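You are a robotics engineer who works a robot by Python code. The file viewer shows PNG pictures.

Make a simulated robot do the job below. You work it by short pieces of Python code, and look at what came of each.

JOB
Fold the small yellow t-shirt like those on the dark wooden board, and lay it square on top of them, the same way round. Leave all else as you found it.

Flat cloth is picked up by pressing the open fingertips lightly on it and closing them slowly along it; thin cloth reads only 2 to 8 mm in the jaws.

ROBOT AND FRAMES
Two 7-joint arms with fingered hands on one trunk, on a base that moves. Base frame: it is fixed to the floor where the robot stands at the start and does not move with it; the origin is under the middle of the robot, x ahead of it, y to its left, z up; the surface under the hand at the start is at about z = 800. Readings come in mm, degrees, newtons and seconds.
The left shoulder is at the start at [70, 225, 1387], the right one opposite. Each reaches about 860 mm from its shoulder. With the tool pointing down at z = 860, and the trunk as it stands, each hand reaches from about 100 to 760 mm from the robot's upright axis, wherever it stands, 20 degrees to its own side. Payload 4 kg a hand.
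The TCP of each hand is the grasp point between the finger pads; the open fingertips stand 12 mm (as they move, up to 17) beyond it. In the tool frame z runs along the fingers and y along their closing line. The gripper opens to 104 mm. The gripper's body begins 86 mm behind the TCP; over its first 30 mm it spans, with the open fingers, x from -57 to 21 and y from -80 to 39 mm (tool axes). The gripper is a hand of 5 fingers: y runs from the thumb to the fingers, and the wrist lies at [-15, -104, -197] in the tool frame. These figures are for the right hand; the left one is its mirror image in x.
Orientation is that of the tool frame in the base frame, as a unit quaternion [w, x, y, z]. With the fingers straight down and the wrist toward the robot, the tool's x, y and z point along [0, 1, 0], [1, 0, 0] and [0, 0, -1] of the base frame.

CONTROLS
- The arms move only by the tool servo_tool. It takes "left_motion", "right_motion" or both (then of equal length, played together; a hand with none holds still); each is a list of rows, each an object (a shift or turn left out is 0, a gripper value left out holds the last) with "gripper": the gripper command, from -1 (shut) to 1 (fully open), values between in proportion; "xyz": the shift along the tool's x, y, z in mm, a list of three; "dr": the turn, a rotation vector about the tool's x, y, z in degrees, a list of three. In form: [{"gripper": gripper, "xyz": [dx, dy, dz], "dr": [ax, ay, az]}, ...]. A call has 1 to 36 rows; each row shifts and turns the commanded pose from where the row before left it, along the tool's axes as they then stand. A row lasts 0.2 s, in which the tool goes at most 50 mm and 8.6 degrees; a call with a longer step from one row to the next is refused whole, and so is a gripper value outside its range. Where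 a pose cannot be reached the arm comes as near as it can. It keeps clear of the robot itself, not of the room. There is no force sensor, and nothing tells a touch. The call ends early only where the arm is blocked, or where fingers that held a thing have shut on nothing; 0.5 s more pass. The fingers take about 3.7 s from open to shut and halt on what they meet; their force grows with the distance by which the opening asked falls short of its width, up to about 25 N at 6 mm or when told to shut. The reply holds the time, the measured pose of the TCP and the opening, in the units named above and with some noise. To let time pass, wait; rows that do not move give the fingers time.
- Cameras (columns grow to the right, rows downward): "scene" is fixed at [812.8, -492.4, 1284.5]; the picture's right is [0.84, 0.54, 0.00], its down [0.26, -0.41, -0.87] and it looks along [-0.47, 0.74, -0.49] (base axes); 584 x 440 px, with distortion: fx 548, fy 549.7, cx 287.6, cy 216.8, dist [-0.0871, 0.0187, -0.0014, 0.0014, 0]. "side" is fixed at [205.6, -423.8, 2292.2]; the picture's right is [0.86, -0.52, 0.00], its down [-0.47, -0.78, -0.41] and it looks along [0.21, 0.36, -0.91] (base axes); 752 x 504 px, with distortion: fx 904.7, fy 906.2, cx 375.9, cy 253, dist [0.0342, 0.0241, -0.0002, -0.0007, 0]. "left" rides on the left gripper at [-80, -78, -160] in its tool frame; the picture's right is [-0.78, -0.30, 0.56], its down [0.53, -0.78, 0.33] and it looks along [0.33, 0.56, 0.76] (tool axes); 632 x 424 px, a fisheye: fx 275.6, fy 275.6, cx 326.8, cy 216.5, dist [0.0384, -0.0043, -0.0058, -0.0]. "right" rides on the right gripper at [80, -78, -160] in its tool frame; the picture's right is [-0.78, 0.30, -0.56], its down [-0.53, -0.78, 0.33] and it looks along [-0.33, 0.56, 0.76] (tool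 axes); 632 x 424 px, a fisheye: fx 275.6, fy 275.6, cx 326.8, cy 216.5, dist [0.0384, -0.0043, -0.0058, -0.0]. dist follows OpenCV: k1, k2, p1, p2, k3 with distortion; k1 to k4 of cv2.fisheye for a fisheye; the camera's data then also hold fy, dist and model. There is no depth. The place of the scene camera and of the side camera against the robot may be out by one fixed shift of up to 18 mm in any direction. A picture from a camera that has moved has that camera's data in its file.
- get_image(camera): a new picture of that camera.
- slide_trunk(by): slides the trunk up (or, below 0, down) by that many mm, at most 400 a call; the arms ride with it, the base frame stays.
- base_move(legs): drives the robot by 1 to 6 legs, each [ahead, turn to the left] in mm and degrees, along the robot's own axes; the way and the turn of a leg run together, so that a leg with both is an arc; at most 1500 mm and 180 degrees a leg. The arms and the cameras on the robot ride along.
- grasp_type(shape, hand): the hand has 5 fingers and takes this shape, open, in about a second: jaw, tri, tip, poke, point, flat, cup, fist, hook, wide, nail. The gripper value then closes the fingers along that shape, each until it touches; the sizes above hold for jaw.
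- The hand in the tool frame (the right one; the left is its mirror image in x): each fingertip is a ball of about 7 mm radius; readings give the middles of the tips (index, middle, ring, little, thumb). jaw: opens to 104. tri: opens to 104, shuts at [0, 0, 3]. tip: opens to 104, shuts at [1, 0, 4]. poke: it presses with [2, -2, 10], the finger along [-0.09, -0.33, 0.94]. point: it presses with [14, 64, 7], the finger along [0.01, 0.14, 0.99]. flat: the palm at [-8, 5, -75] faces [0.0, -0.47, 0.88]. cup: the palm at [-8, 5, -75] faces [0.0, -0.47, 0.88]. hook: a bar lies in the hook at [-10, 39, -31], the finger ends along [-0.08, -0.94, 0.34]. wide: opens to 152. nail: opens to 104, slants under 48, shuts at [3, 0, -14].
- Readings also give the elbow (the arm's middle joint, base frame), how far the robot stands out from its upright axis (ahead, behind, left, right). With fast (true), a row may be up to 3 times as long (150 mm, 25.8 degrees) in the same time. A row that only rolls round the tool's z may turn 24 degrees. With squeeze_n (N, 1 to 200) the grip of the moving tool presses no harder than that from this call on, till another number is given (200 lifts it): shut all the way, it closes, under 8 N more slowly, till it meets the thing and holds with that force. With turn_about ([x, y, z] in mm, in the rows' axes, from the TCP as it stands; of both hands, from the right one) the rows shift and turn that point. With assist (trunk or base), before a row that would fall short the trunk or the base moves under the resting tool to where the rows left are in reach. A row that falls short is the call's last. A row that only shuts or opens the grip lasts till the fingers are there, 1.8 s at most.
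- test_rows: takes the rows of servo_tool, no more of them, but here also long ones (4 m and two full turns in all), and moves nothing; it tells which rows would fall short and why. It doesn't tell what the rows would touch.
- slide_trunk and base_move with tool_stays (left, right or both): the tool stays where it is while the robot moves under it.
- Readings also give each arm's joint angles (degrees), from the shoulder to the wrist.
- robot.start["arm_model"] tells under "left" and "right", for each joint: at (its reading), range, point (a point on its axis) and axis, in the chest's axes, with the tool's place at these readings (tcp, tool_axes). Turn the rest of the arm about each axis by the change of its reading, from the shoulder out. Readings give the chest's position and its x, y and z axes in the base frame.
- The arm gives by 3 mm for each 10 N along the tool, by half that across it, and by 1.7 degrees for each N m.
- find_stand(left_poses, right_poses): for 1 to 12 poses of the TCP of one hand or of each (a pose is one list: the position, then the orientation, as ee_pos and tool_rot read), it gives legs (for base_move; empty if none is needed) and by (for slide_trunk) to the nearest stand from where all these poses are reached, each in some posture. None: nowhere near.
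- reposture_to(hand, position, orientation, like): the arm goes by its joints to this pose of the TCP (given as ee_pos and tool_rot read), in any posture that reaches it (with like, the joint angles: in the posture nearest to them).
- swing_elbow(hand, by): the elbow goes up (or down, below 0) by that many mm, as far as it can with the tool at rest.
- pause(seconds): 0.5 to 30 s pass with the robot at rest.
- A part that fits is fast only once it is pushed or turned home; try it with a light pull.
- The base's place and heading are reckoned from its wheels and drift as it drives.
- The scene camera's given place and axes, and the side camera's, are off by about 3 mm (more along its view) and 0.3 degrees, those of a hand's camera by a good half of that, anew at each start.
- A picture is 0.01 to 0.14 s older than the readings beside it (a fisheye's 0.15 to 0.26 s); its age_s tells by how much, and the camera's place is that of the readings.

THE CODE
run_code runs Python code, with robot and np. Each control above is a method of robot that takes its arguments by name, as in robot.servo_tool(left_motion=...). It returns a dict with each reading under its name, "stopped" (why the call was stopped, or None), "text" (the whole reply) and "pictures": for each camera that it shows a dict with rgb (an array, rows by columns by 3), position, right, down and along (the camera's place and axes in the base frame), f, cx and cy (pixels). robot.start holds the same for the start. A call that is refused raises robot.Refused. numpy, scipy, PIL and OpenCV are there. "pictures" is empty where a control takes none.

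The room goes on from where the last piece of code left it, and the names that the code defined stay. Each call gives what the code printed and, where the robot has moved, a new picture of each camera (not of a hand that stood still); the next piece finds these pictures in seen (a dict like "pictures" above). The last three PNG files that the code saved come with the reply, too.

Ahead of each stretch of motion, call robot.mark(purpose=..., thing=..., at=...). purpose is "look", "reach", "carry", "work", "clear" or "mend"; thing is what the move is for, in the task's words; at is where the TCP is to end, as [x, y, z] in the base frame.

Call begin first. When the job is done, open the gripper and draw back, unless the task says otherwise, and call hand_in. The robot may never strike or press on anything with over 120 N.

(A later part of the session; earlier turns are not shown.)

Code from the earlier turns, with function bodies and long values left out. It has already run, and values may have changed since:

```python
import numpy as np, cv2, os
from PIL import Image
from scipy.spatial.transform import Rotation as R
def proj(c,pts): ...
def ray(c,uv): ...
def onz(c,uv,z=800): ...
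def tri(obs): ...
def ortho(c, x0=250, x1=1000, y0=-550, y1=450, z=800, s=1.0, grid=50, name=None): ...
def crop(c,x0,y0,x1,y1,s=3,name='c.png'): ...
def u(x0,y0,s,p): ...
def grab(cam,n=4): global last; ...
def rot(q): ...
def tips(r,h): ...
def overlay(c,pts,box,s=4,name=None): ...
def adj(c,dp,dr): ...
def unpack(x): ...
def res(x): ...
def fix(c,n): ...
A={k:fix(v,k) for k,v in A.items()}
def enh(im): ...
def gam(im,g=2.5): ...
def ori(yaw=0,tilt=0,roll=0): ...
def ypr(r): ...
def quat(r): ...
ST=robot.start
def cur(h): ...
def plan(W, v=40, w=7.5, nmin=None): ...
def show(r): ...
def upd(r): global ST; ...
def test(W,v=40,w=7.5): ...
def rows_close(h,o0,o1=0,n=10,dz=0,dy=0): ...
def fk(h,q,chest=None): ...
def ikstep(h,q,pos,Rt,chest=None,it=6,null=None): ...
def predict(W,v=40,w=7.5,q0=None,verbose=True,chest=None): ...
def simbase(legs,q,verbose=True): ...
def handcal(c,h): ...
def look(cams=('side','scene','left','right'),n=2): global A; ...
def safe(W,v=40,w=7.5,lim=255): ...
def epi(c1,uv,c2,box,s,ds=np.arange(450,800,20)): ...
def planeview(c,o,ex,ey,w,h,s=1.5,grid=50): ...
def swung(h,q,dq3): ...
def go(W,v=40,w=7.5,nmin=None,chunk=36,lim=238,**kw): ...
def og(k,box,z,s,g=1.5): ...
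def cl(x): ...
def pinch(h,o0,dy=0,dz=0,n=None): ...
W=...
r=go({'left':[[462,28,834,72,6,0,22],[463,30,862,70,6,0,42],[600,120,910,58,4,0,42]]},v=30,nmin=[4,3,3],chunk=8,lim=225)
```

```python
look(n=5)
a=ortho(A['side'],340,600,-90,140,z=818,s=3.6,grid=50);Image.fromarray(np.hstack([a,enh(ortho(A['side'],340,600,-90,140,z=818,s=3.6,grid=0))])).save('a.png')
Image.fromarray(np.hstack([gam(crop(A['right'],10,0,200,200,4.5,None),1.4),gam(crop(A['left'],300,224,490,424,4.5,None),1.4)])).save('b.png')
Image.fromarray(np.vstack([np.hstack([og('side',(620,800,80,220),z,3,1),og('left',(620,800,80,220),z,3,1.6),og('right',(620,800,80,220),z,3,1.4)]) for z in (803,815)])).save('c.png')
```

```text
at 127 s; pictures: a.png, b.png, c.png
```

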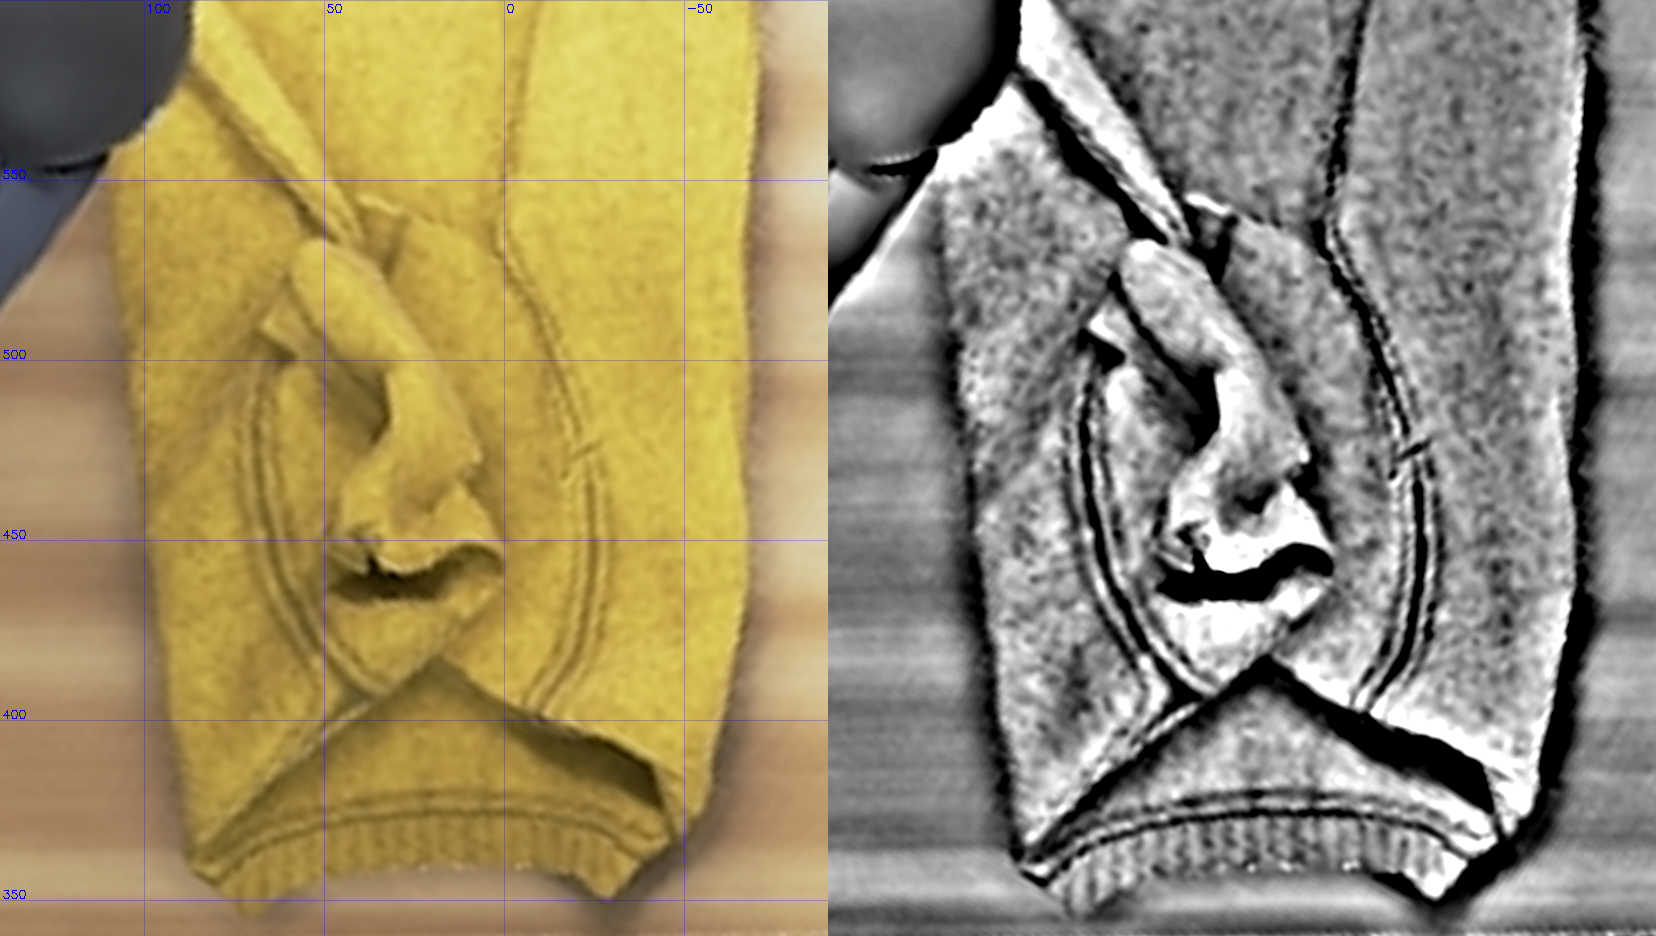

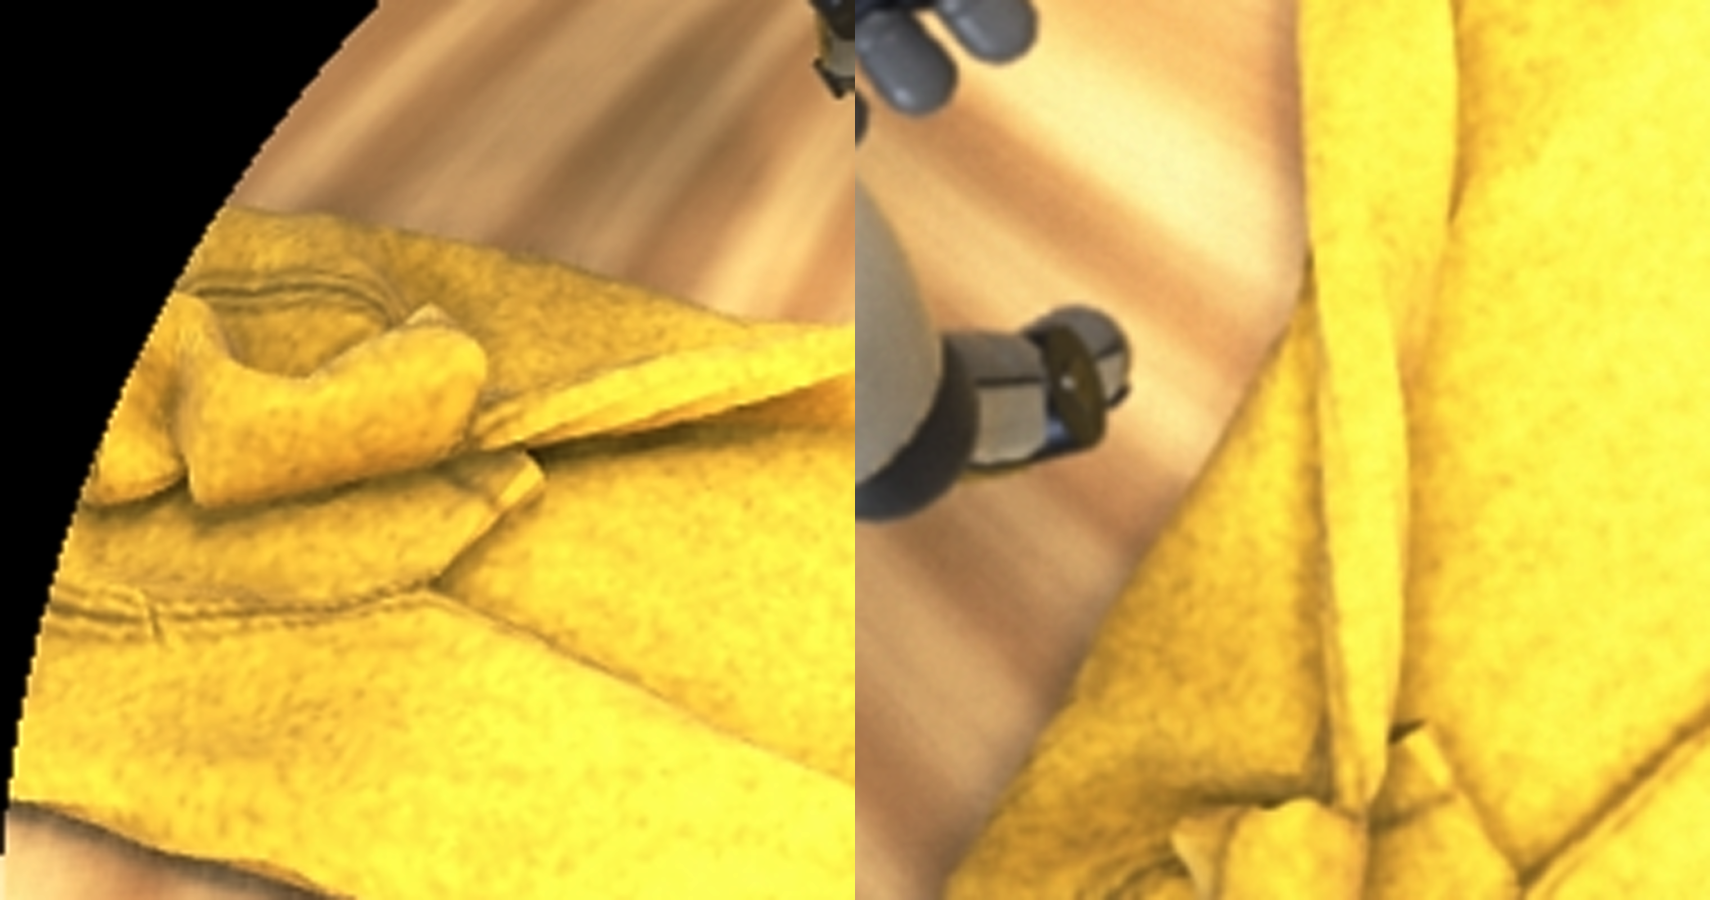

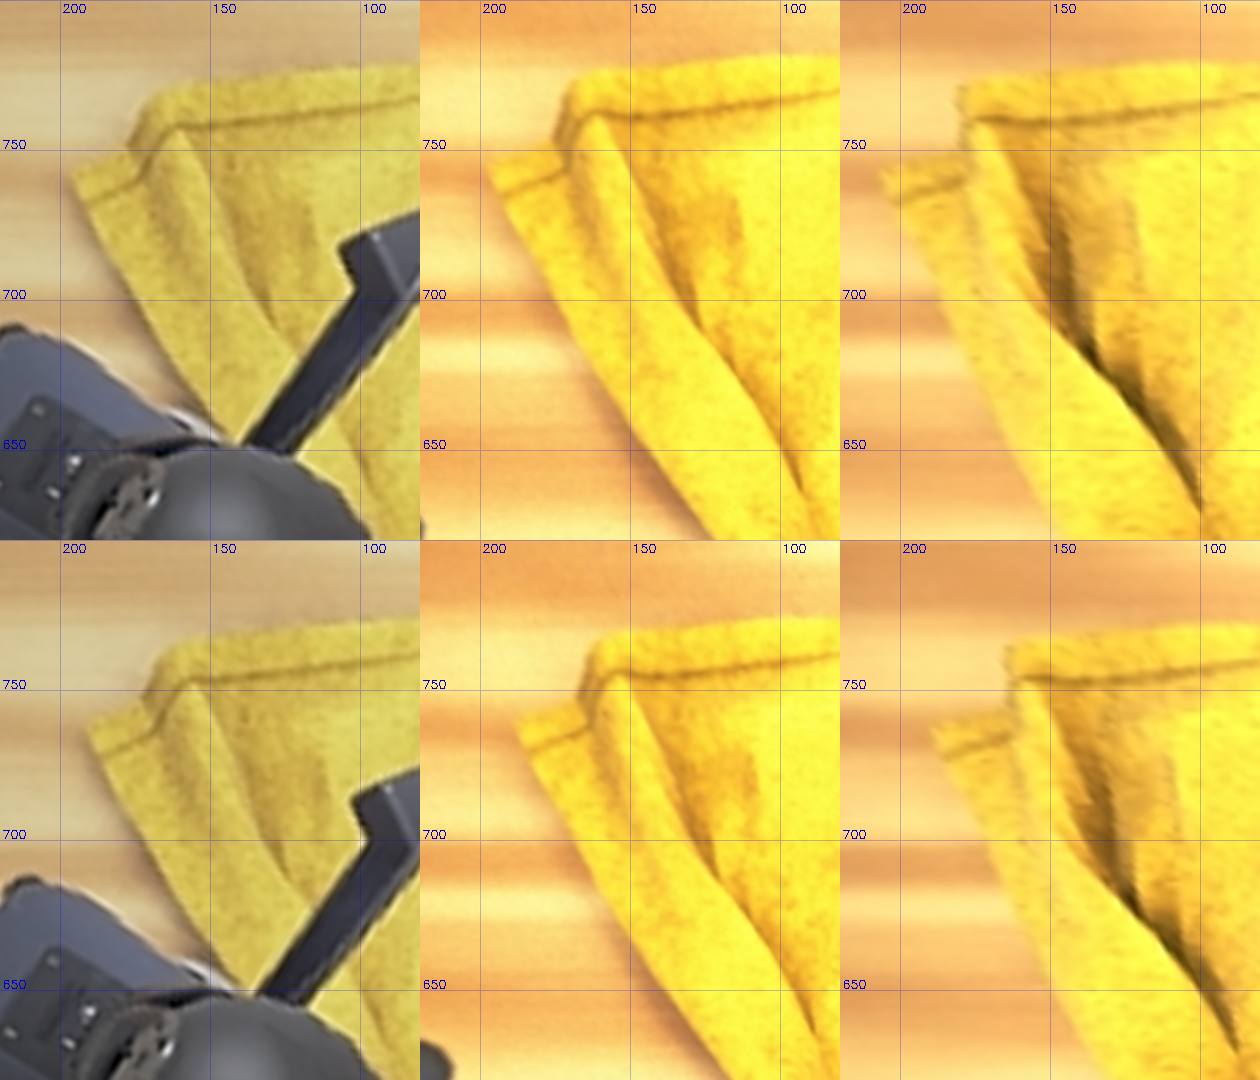

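```python
Image.fromarray(np.vstack([np.hstack([og('side',(660,810,-140,-10),z,4,1),og('right',(660,810,-140,-10),z,4,1.8)]) for z in (808,824)])).save('a.png')
W={'left':[[715,178,900,60,3,0,24]]}
o=predict(W);q=o['left']['Q'][-1];p,Rm=fk('left',q)[:2]
cp=np.array(ST['chest position']);cR=np.array(ST['chest axes']).T
for dz in range(10,140,20):
    ch=(cp-[0,0,dz],cR);q,e=ikstep('left',q,p,Rm,ch)
print(q.round(),fk('left',q,ch)[2][3].round())
W={'left':[[715,178,900,60,3,0,24],[733,184,813,62,0,0,24],[745,160,855,64,0,0,0],[758,110,865,68,0,0,0],[765,68,828,72,5,0,0]]}
ST0=ST;ST=dict(ST);ST['left_ee_pos']=p;ST['left_tool_rot']=quat(R.from_matrix(Rm))
o=predict({'left':W['left'][1:]},q0={'left':q},chest=ch);print(o['left']['E'][:,1].round(),o['left']['Q'][:,1].round());ST=ST0
```

```text
left n 4 elbow y 206.0 217.0 zmin 1092.0 end [ 360.  206. 1128.] q [ 36.   4. -44.  61. -13. -84.  88.] margin [ 90.  27.  99.  59. 146.  19.  82.] err 0.0
[  41.    7.  -41.   79.  -10. -103.   79.] [ 378.  227. 1018.]
left n 9 elbow y 75.0 222.0 zmin 1011.0 end [ 439.   75. 1103.] q [ 57. -21. -43.  20. -16. -85. 104.] margin [105.   2. 104.  18. 148.  19.  68.] err 0.0
[222. 215. 209. 204. 192. 171. 145. 119.  75.] [  6.   5.   4.   3.   1.  -4.  -8. -13. -21.]
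at 127 s; pictures: a.png
```

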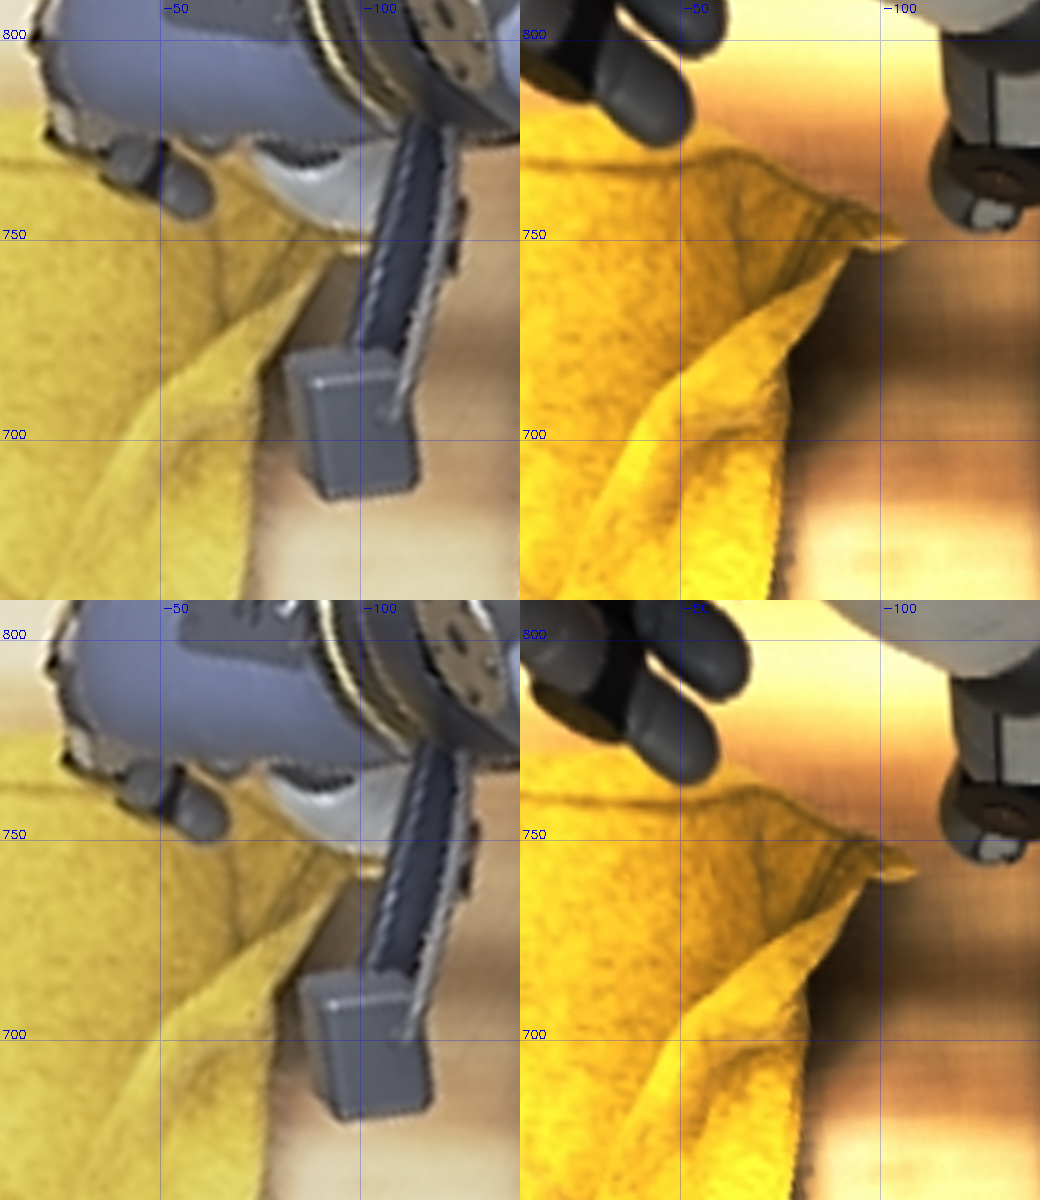

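```python
robot.mark(purpose='reach',thing='yellow t-shirt, left hem corner',at=[728,182,850])
W={'left':[[728,182,950,56,4,0,24]]};safe(W,lim=230)
r=go(W,v=36)
r=upd(robot.slide_trunk(by=-100,tool_stays='right'))
robot.mark(purpose='reach',thing='yellow t-shirt, right hem corner',at=[744,-95,815])
r=go({'right':[[742,-99,850,78,0,0,32],[743,-96,815,80,0,0,30]]},v=[24,12])
look(('right','left'),1);crop(A['right'],200,170,420,360,4,'b.png')
```

```text
left n 4 elbow y 220.0 222.0 zmin 1095.0 end [ 367.  221. 1136.] q [ 38.   7. -43.  68. -11. -88.  82.] margin [ 91.  30.  99.  59. 147.  18.  83.] err 0.0
t 128.7 stopped None out [680.0, 270.0, 330.0, 460.0] chest [129.1, -73.3, 1386.9] base [129.1, -73.5, 10.0]
  left [727.4, 181.6, 950.8] [55.7  3.9 -0.3] w 21.3 elb [366.0, 222.0, 1136.0] [37.8, 6.8, -43.2, 68.6, -11.2, -87.6, 81.5]
  right [727.8, -105.2, 895.1] [69.7 -0.3 -0.1] w 40.7 elb [492.0, -399.0, 1210.0] [51.7, 31.9, -77.5, 65.9, 87.2, -37.8, -39.3]
t 130.8 stopped None out [680.0, 270.0, 330.0, 490.0] chest [129.7, -73.4, 1287.5] base [129.1, -73.5, 10.0]
  left [727.9, 181.6, 850.8] [55.7  4.1 -0.3] w 21.4 elb [366.0, 222.0, 1036.0] [37.9, 6.8, -43.3, 68.5, -11.2, -87.6, 81.6]
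  right [728.2, -105.4, 895.9] [69.7 -0.4  0.1] w 40.7 elb [503.0, -433.0, 1160.0] [60.7, 39.2, -78.6, 80.9, 84.2, -44.9, -25.9]
t 132.1 stopped None out [680.0, 270.0, 330.0, 440.0] chest [129.4, -73.3, 1287.6] base [129.1, -73.5, 10.0]
  left [727.7, 181.9, 850.6] [55.7  4.1 -0.3] w 21.4 elb [365.0, 222.0, 1037.0] [37.8, 6.8, -43.3, 68.5, -11.2, -87.5, 81.6]
  right [743.0, -95.0, 814.8] [80.   0.2 -0.1] w 30.2 elb [504.0, -375.0, 1116.0] [54.1, 27.9, -74.1, 58.2, 96.2, -46.6, -57.2]
at 132 s; pictures: scene, right, left, side, b.png
```

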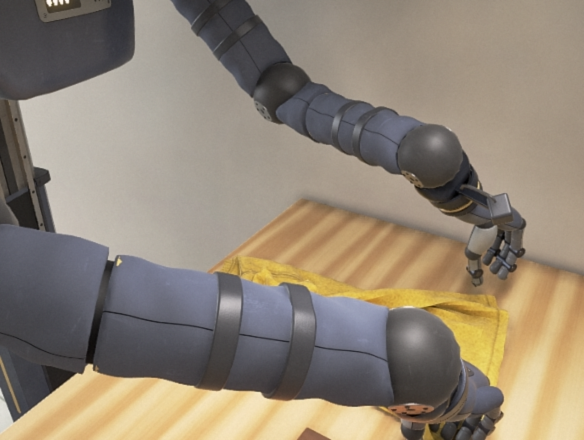

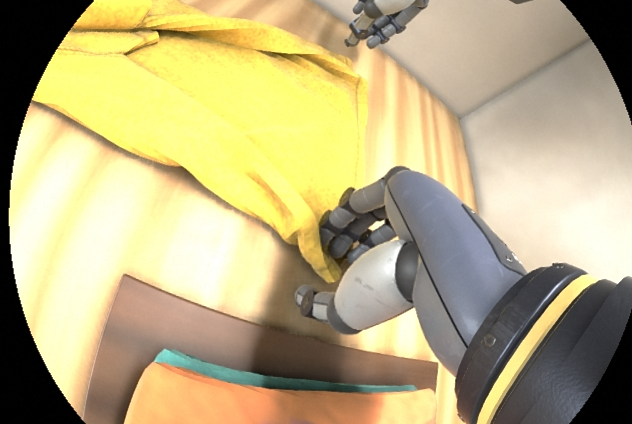

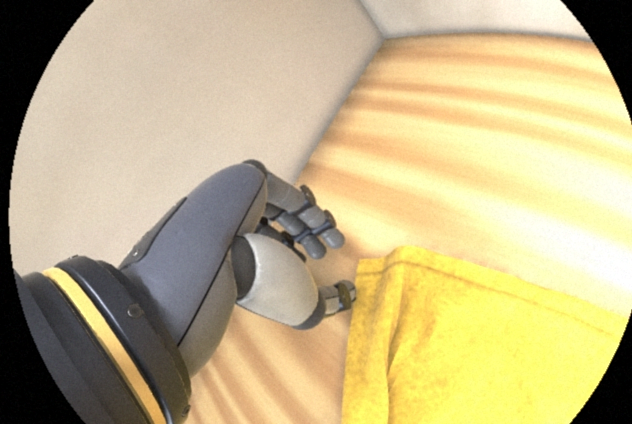

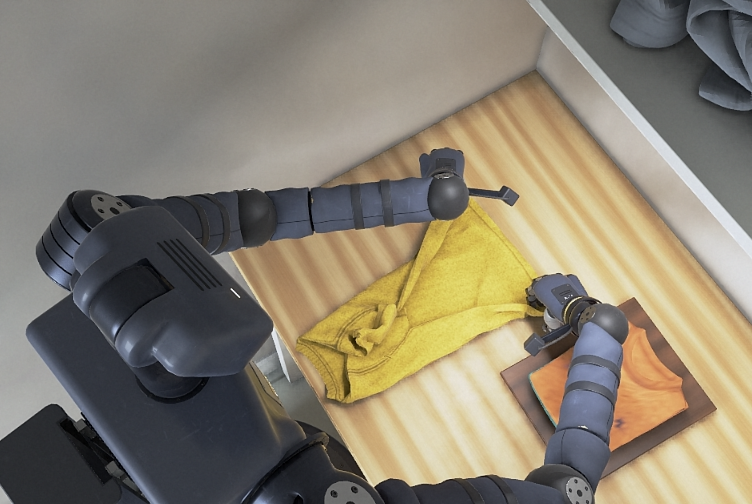

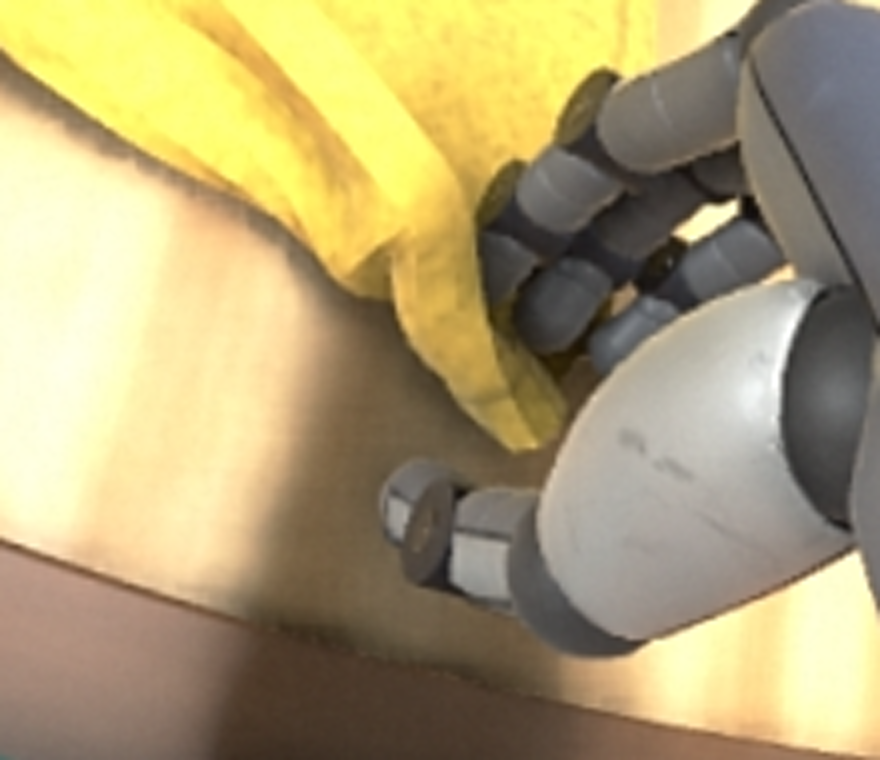

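```python
r=pinch('right',30,dy=7,dz=0)
look(('right',),1);crop(A['right'],200,170,420,360,4,'b.png')
if r['right_gripper_width']>0.3 and not r['stopped']:
    W={'right':[[750,-78,842,80,0,0,0],[760,-52,850,80,0,0,0],[767,-26,828,80,0,0,0]]};predict(W)
    robot.mark(purpose='work',thing='yellow t-shirt, fold the right hem corner in',at=[767,-26,828])
    r=go(W,v=13)
    look(n=2)
    ortho(A['side'],330,900,-250,300,z=808,s=1.6,name='c.png')
    Image.fromarray(np.hstack([og('right',(560,860,-160,100),808,2.5,1.6),og('left',(560,860,-160,100),808,2.5,1.6)])).save('a.png')
```

```text
t 134.0 stopped None out [680.0, 270.0, 330.0, 430.0] chest [129.5, -73.4, 1287.6] base [129.1, -73.5, 10.0]
  left [727.7, 181.8, 850.5] [55.7  4.1 -0.3] w 21.4 elb [365.0, 222.0, 1037.0] [37.8, 6.8, -43.3, 68.5, -11.2, -87.5, 81.6]
  right [744.4, -88.5, 814.7] [80.   0.2 -0.1] w 0.0 elb [506.0, -370.0, 1115.0] [54.3, 26.8, -74.1, 57.4, 95.8, -46.6, -56.9]
[[6.0, 6.3, 5.3], [-10.8, 4.9, 4.1], [-27.5, 0.3, 1.4], [-43.3, 1.8, -12.3], [0.1, -8.9, 4.1]]
at 135 s; pictures: scene, right, side, b.png
```

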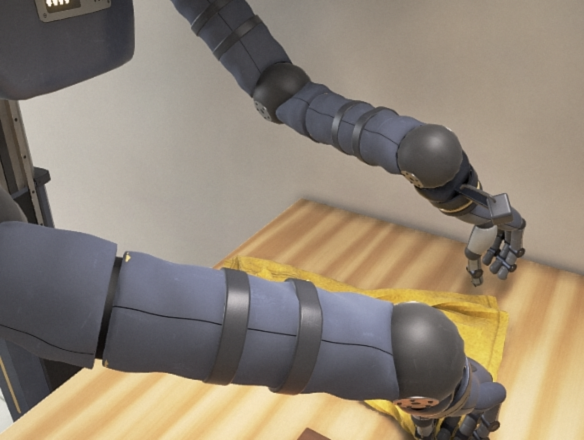

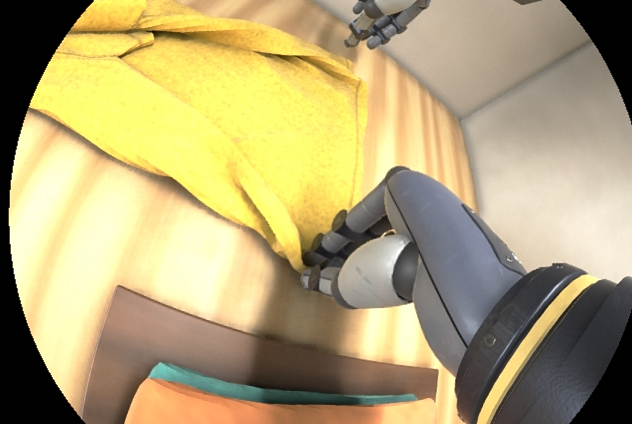

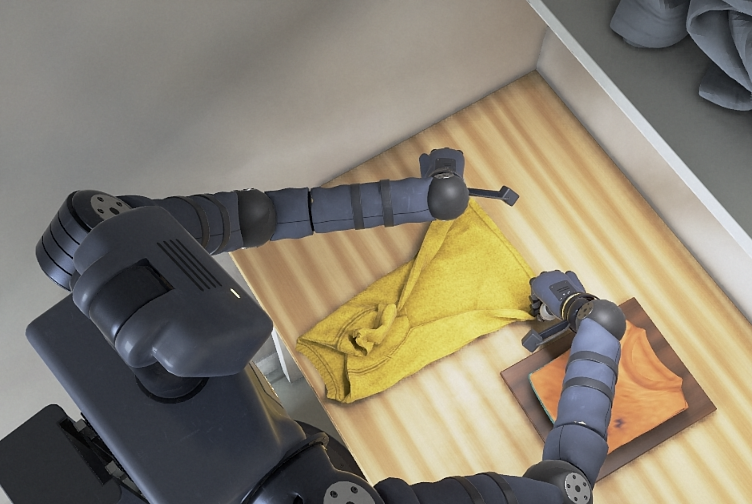

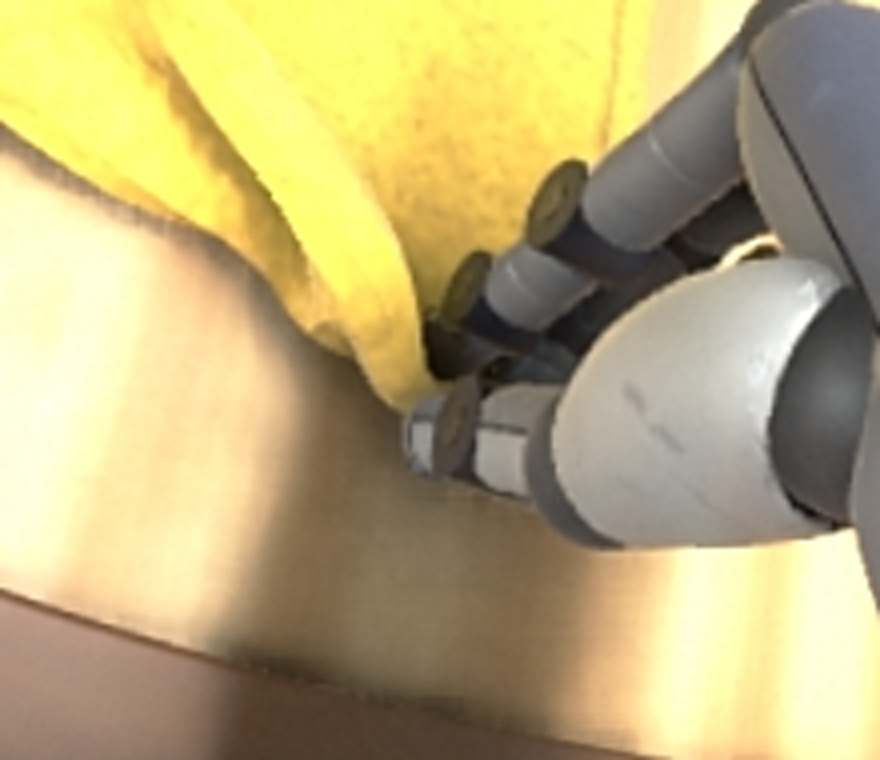

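```python
robot.mark(purpose='work',thing='yellow t-shirt, fold the right hem corner in',at=[767,-26,828])
r=go({'right':[[749,-80,836,80,0,0,0],[756,-62,848,80,0,0,0]]},v=12)
print(r['right_fingertips'])
look(('right',),1);crop(A['right'],200,170,420,360,4,'b.png')
```

```text
t 135.7 stopped None out [690.0, 270.0, 330.0, 420.0] chest [129.7, -72.9, 1287.6] base [129.1, -73.5, 10.0]
  left [727.9, 182.1, 850.3] [55.7  4.1 -0.3] w 21.4 elb [365.0, 222.0, 1036.0] [37.8, 6.8, -43.3, 68.5, -11.2, -87.5, 81.6]
  right [755.5, -60.9, 847.3] [80.   0.1  0. ] w 0.0 elb [520.0, -355.0, 1132.0] [58.9, 24.6, -76.2, 57.4, 95.5, -48.0, -52.2]
[[6.3, 5.3, 5.4], [-10.2, 3.7, 5.4], [-27.8, -1.1, -0.7], [-43.3, 1.8, -12.3], [-0.2, -6.9, 4.5]]
at 136 s; pictures: scene, right, side, b.png
```

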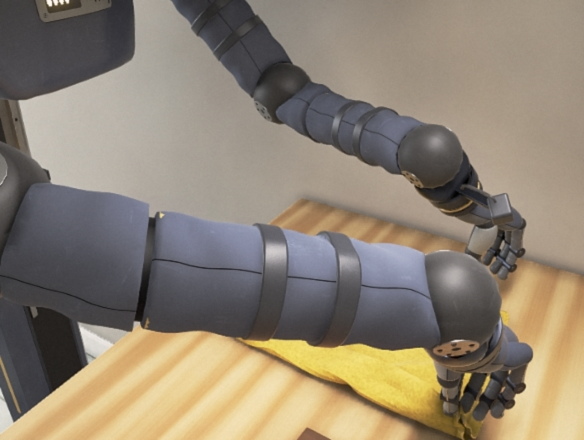

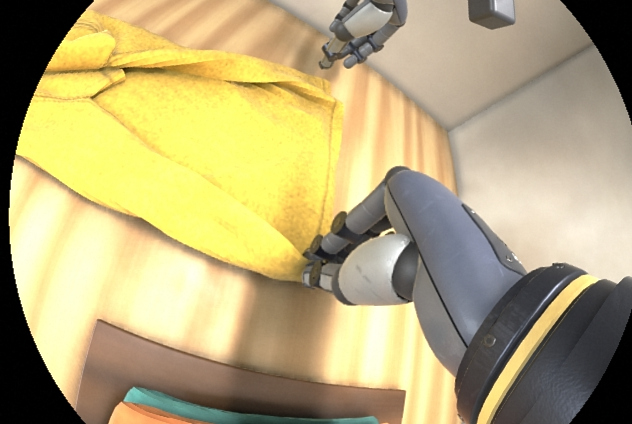

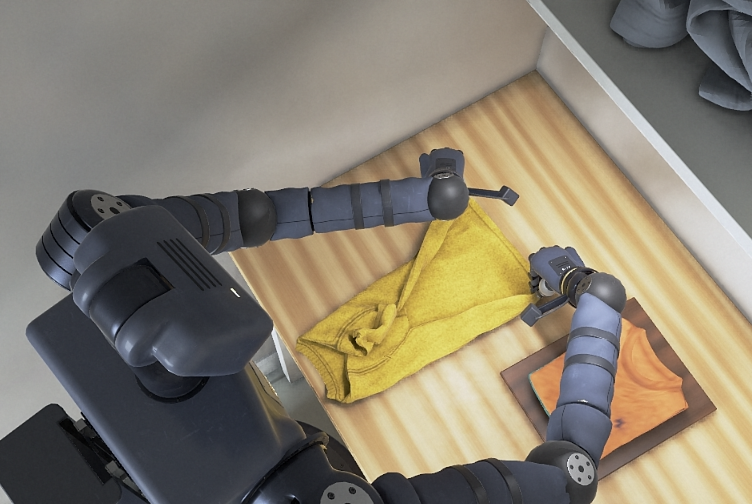

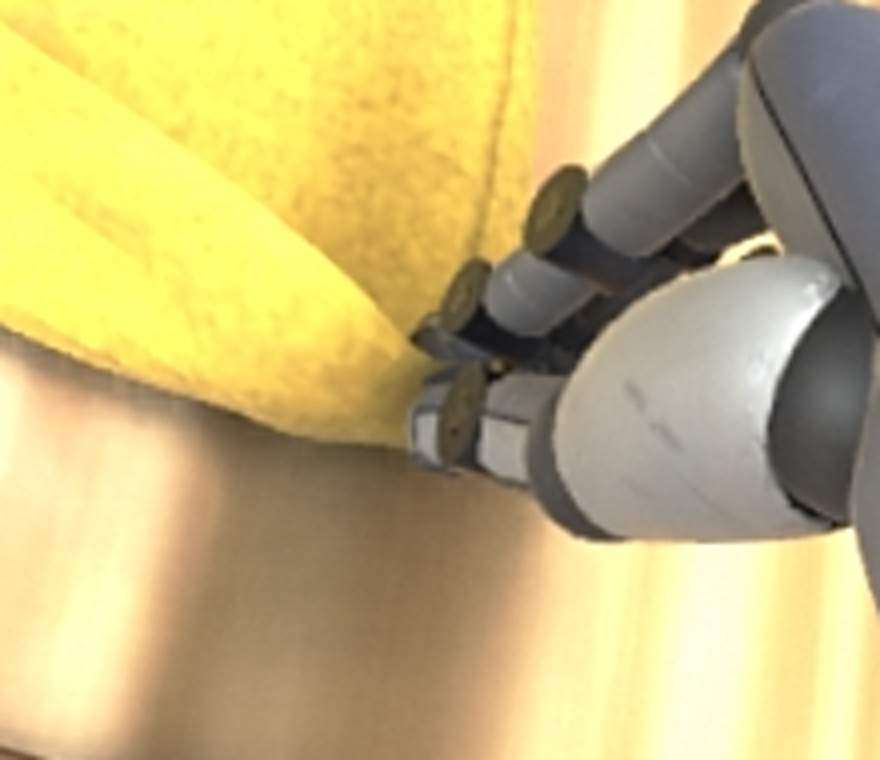

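```python
r=go({'right':[[764,-36,845,80,0,0,0],[769,-14,826,80,0,0,0]]},v=12)
look(n=2)
ortho(A['side'],330,900,-250,300,z=808,s=1.6,name='c.png')
Image.fromarray(np.hstack([og('right',(560,860,-160,100),808,2.5,1.6),og('scene',(560,860,-160,100),808,2.5,1.)])).save('a.png')
```

```text
t 137.1 stopped None out [710.0, 270.0, 330.0, 350.0] chest [129.8, -72.9, 1287.6] base [129.1, -73.5, 10.0]
  left [727.9, 182.1, 850.3] [55.7  4.1 -0.3] w 21.4 elb [365.0, 222.0, 1037.0] [37.8, 6.8, -43.3, 68.5, -11.2, -87.5, 81.6]
  right [769.4, -14.7, 825.7] [80.  -0.2 -0.2] w 0.0 elb [525.0, -289.0, 1124.0] [59.0, 13.0, -74.7, 41.8, 95.9, -47.9, -58.0]
at 137 s; pictures: scene, right, side, c.png, a.png
```

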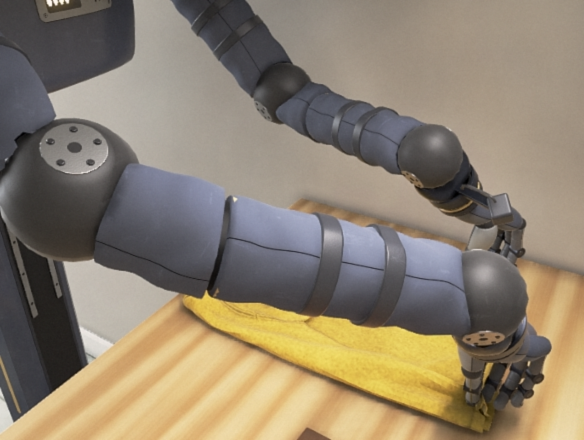

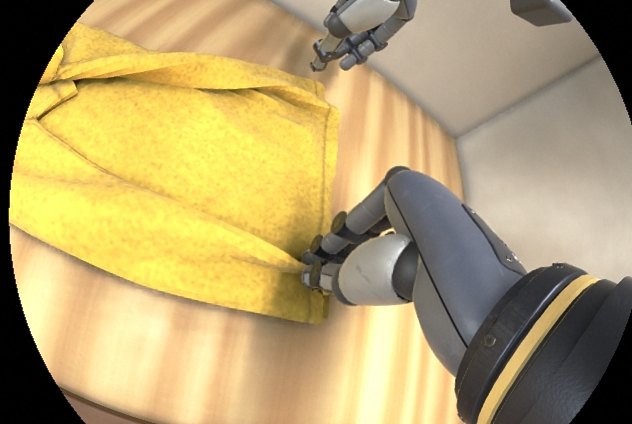

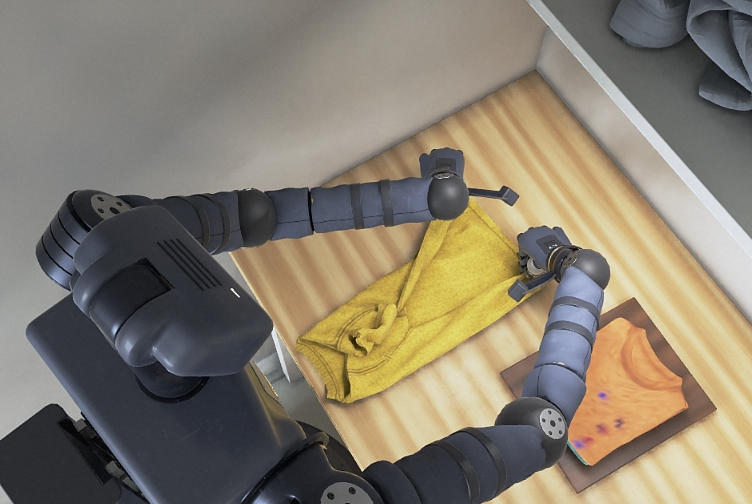

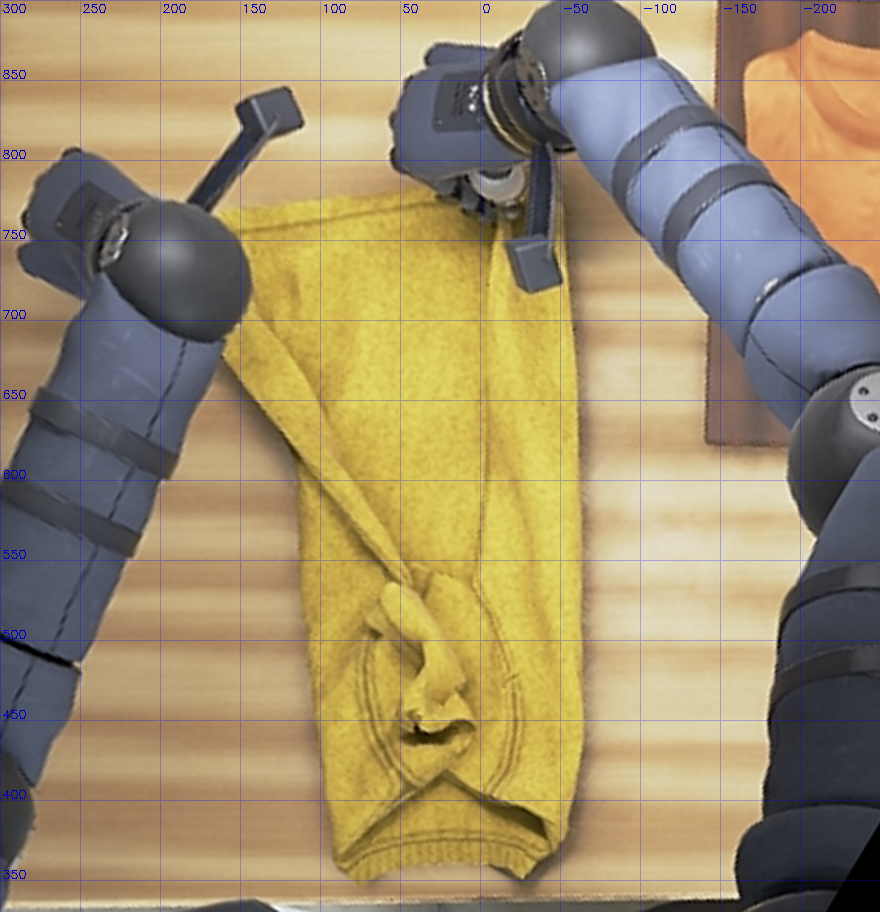

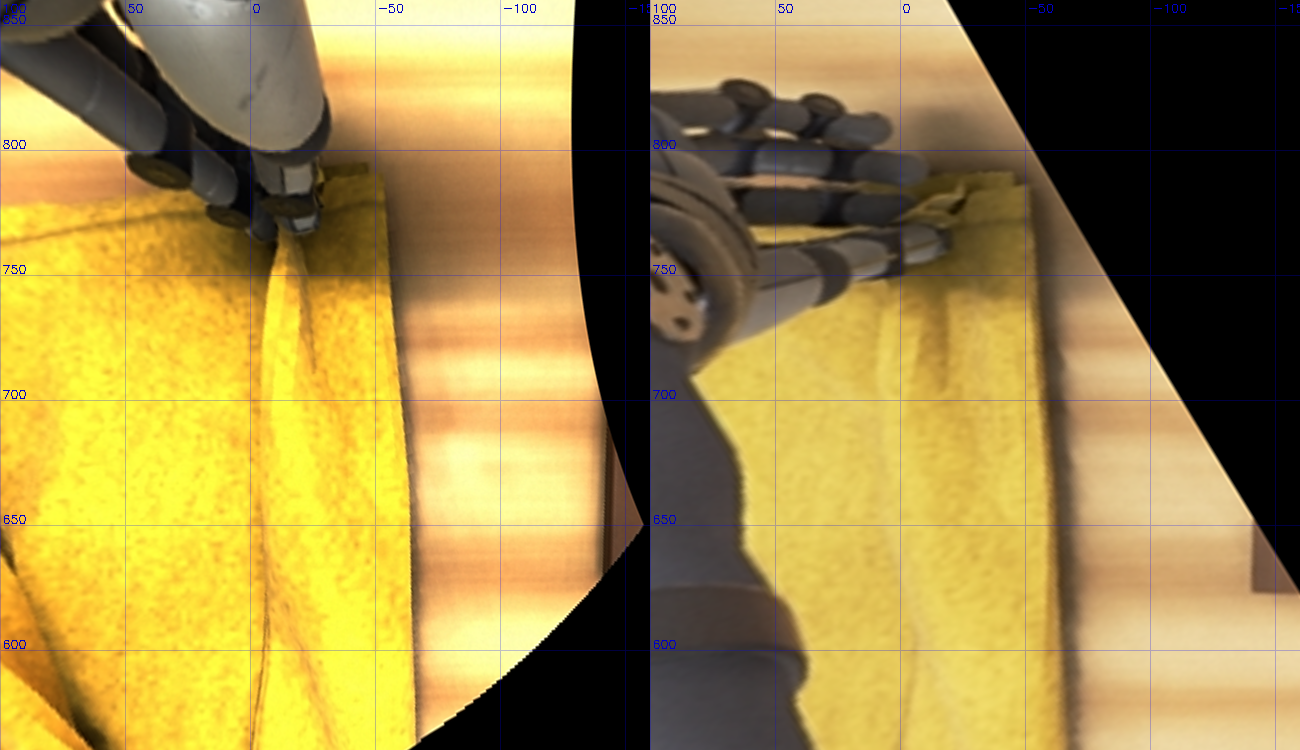

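```python
robot.mark(purpose='clear',thing='yellow t-shirt, right hem corner',at=[600,-170,905])
r=go({'right':[[769,-9,824,80,0,0,16],[768,-4,850,80,0,0,34],[600,-170,905,60,0,0,40]]},v=36,nmin=[4,2,3])
look(('left','side'),2)
Image.fromarray(np.vstack([np.hstack([og('side',(620,800,80,220),z,3,1),og('left',(620,800,80,220),z,3,1.6)]) for z in (810,)])).save('c.png')
```

```text
t 140.9 stopped None out [680.0, 270.0, 330.0, 580.0] chest [128.7, -74.1, 1287.6] base [129.1, -73.5, 10.0]
  left [727.2, 181.3, 851.1] [55.7  4.1 -0.3] w 21.4 elb [365.0, 222.0, 1037.0] [37.8, 6.8, -43.3, 68.5, -11.2, -87.5, 81.6]
  right [599.5, -170.7, 906.9] [60.1  0.3 -0.2] w 40.0 elb [424.0, -536.0, 1186.0] [53.1, 61.7, -81.5, 116.3, 57.3, -39.3, 9.7]
at 141 s; pictures: scene, right, side, c.png
```

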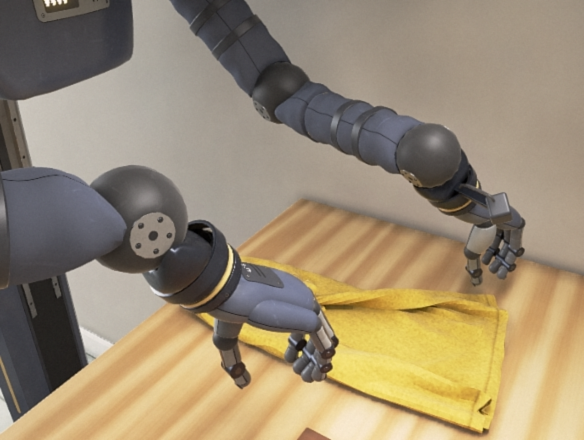

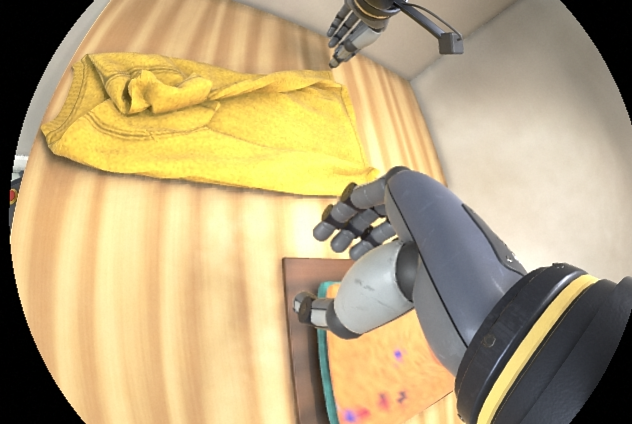

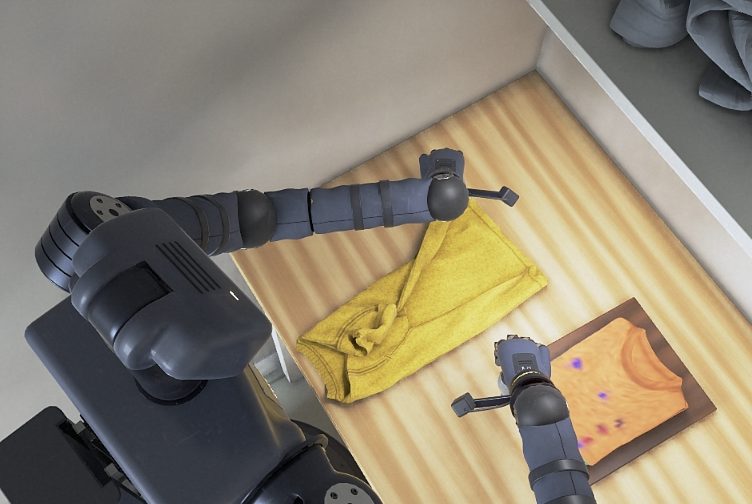

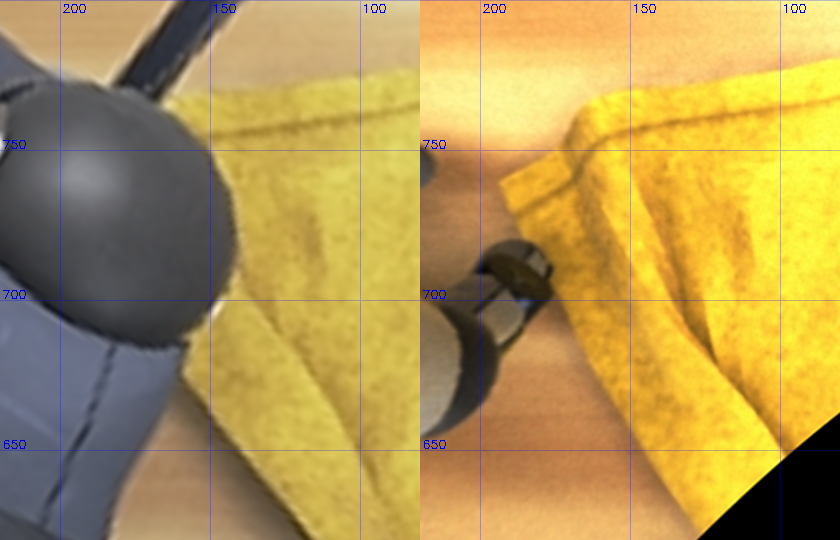

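```python
W={'left':[[727,183,832,62,1,0,29],[727,183,812,64,0,0,29]]};safe(W,lim=232)
robot.mark(purpose='reach',thing='yellow t-shirt, left hem corner',at=[727,183,812])
r=go(W,v=10)
look(('left',),1);b=crop(A['left'],240,170,460,360,3.5,None)
r=pinch('left',29,dy=-5,dz=0)
look(('left',),1);Image.fromarray(np.hstack([b,crop(A['left'],240,170,460,360,3.5,None)])).save('b.png')
```

```text
left n 2 elbow y 199.0 207.0 zmin 1041.0 end [ 377.  199. 1042.] q [ 39.   2. -41.  56. -11. -85.  88.] margin [105.  25. 106.  54. 153.  28.  84.] err 0.0
t 142.2 stopped None out [680.0, 270.0, 310.0, 580.0] chest [129.2, -73.6, 1287.6] base [129.1, -73.5, 10.0]
  left [727.0, 182.9, 812.4] [64.1 -0.1  0.3] w 27.6 elb [378.0, 198.0, 1042.0] [39.4, 2.2, -40.3, 56.0, -11.2, -85.2, 87.6]
  right [600.2, -170.4, 906.0] [60.2 -0.1  0.1] w 40.0 elb [425.0, -535.0, 1186.0] [53.3, 61.5, -81.6, 116.0, 57.9, -39.7, 9.3]
t 144.3 stopped None out [670.0, 270.0, 310.0, 580.0] chest [129.5, -73.5, 1287.6] base [129.1, -73.5, 10.0]
  left [724.9, 179.1, 811.4] [64.1  0.   0.4] w 5.2 elb [376.0, 197.0, 1041.0] [39.0, 2.0, -40.5, 56.5, -11.5, -85.6, 87.9]
  right [600.4, -170.4, 905.9] [60.2 -0.1  0.1] w 40.0 elb [425.0, -535.0, 1186.0] [53.3, 61.5, -81.6, 116.0, 57.9, -39.7, 9.3]
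[[-6.9, 11.5, 4.1], [11.3, 4.4, -0.3], [28.0, 5.6, 1.6], [42.9, 8.4, -11.3], [-0.9, 2.4, -2.0]]
at 144 s; pictures: scene, left, side, b.png
```

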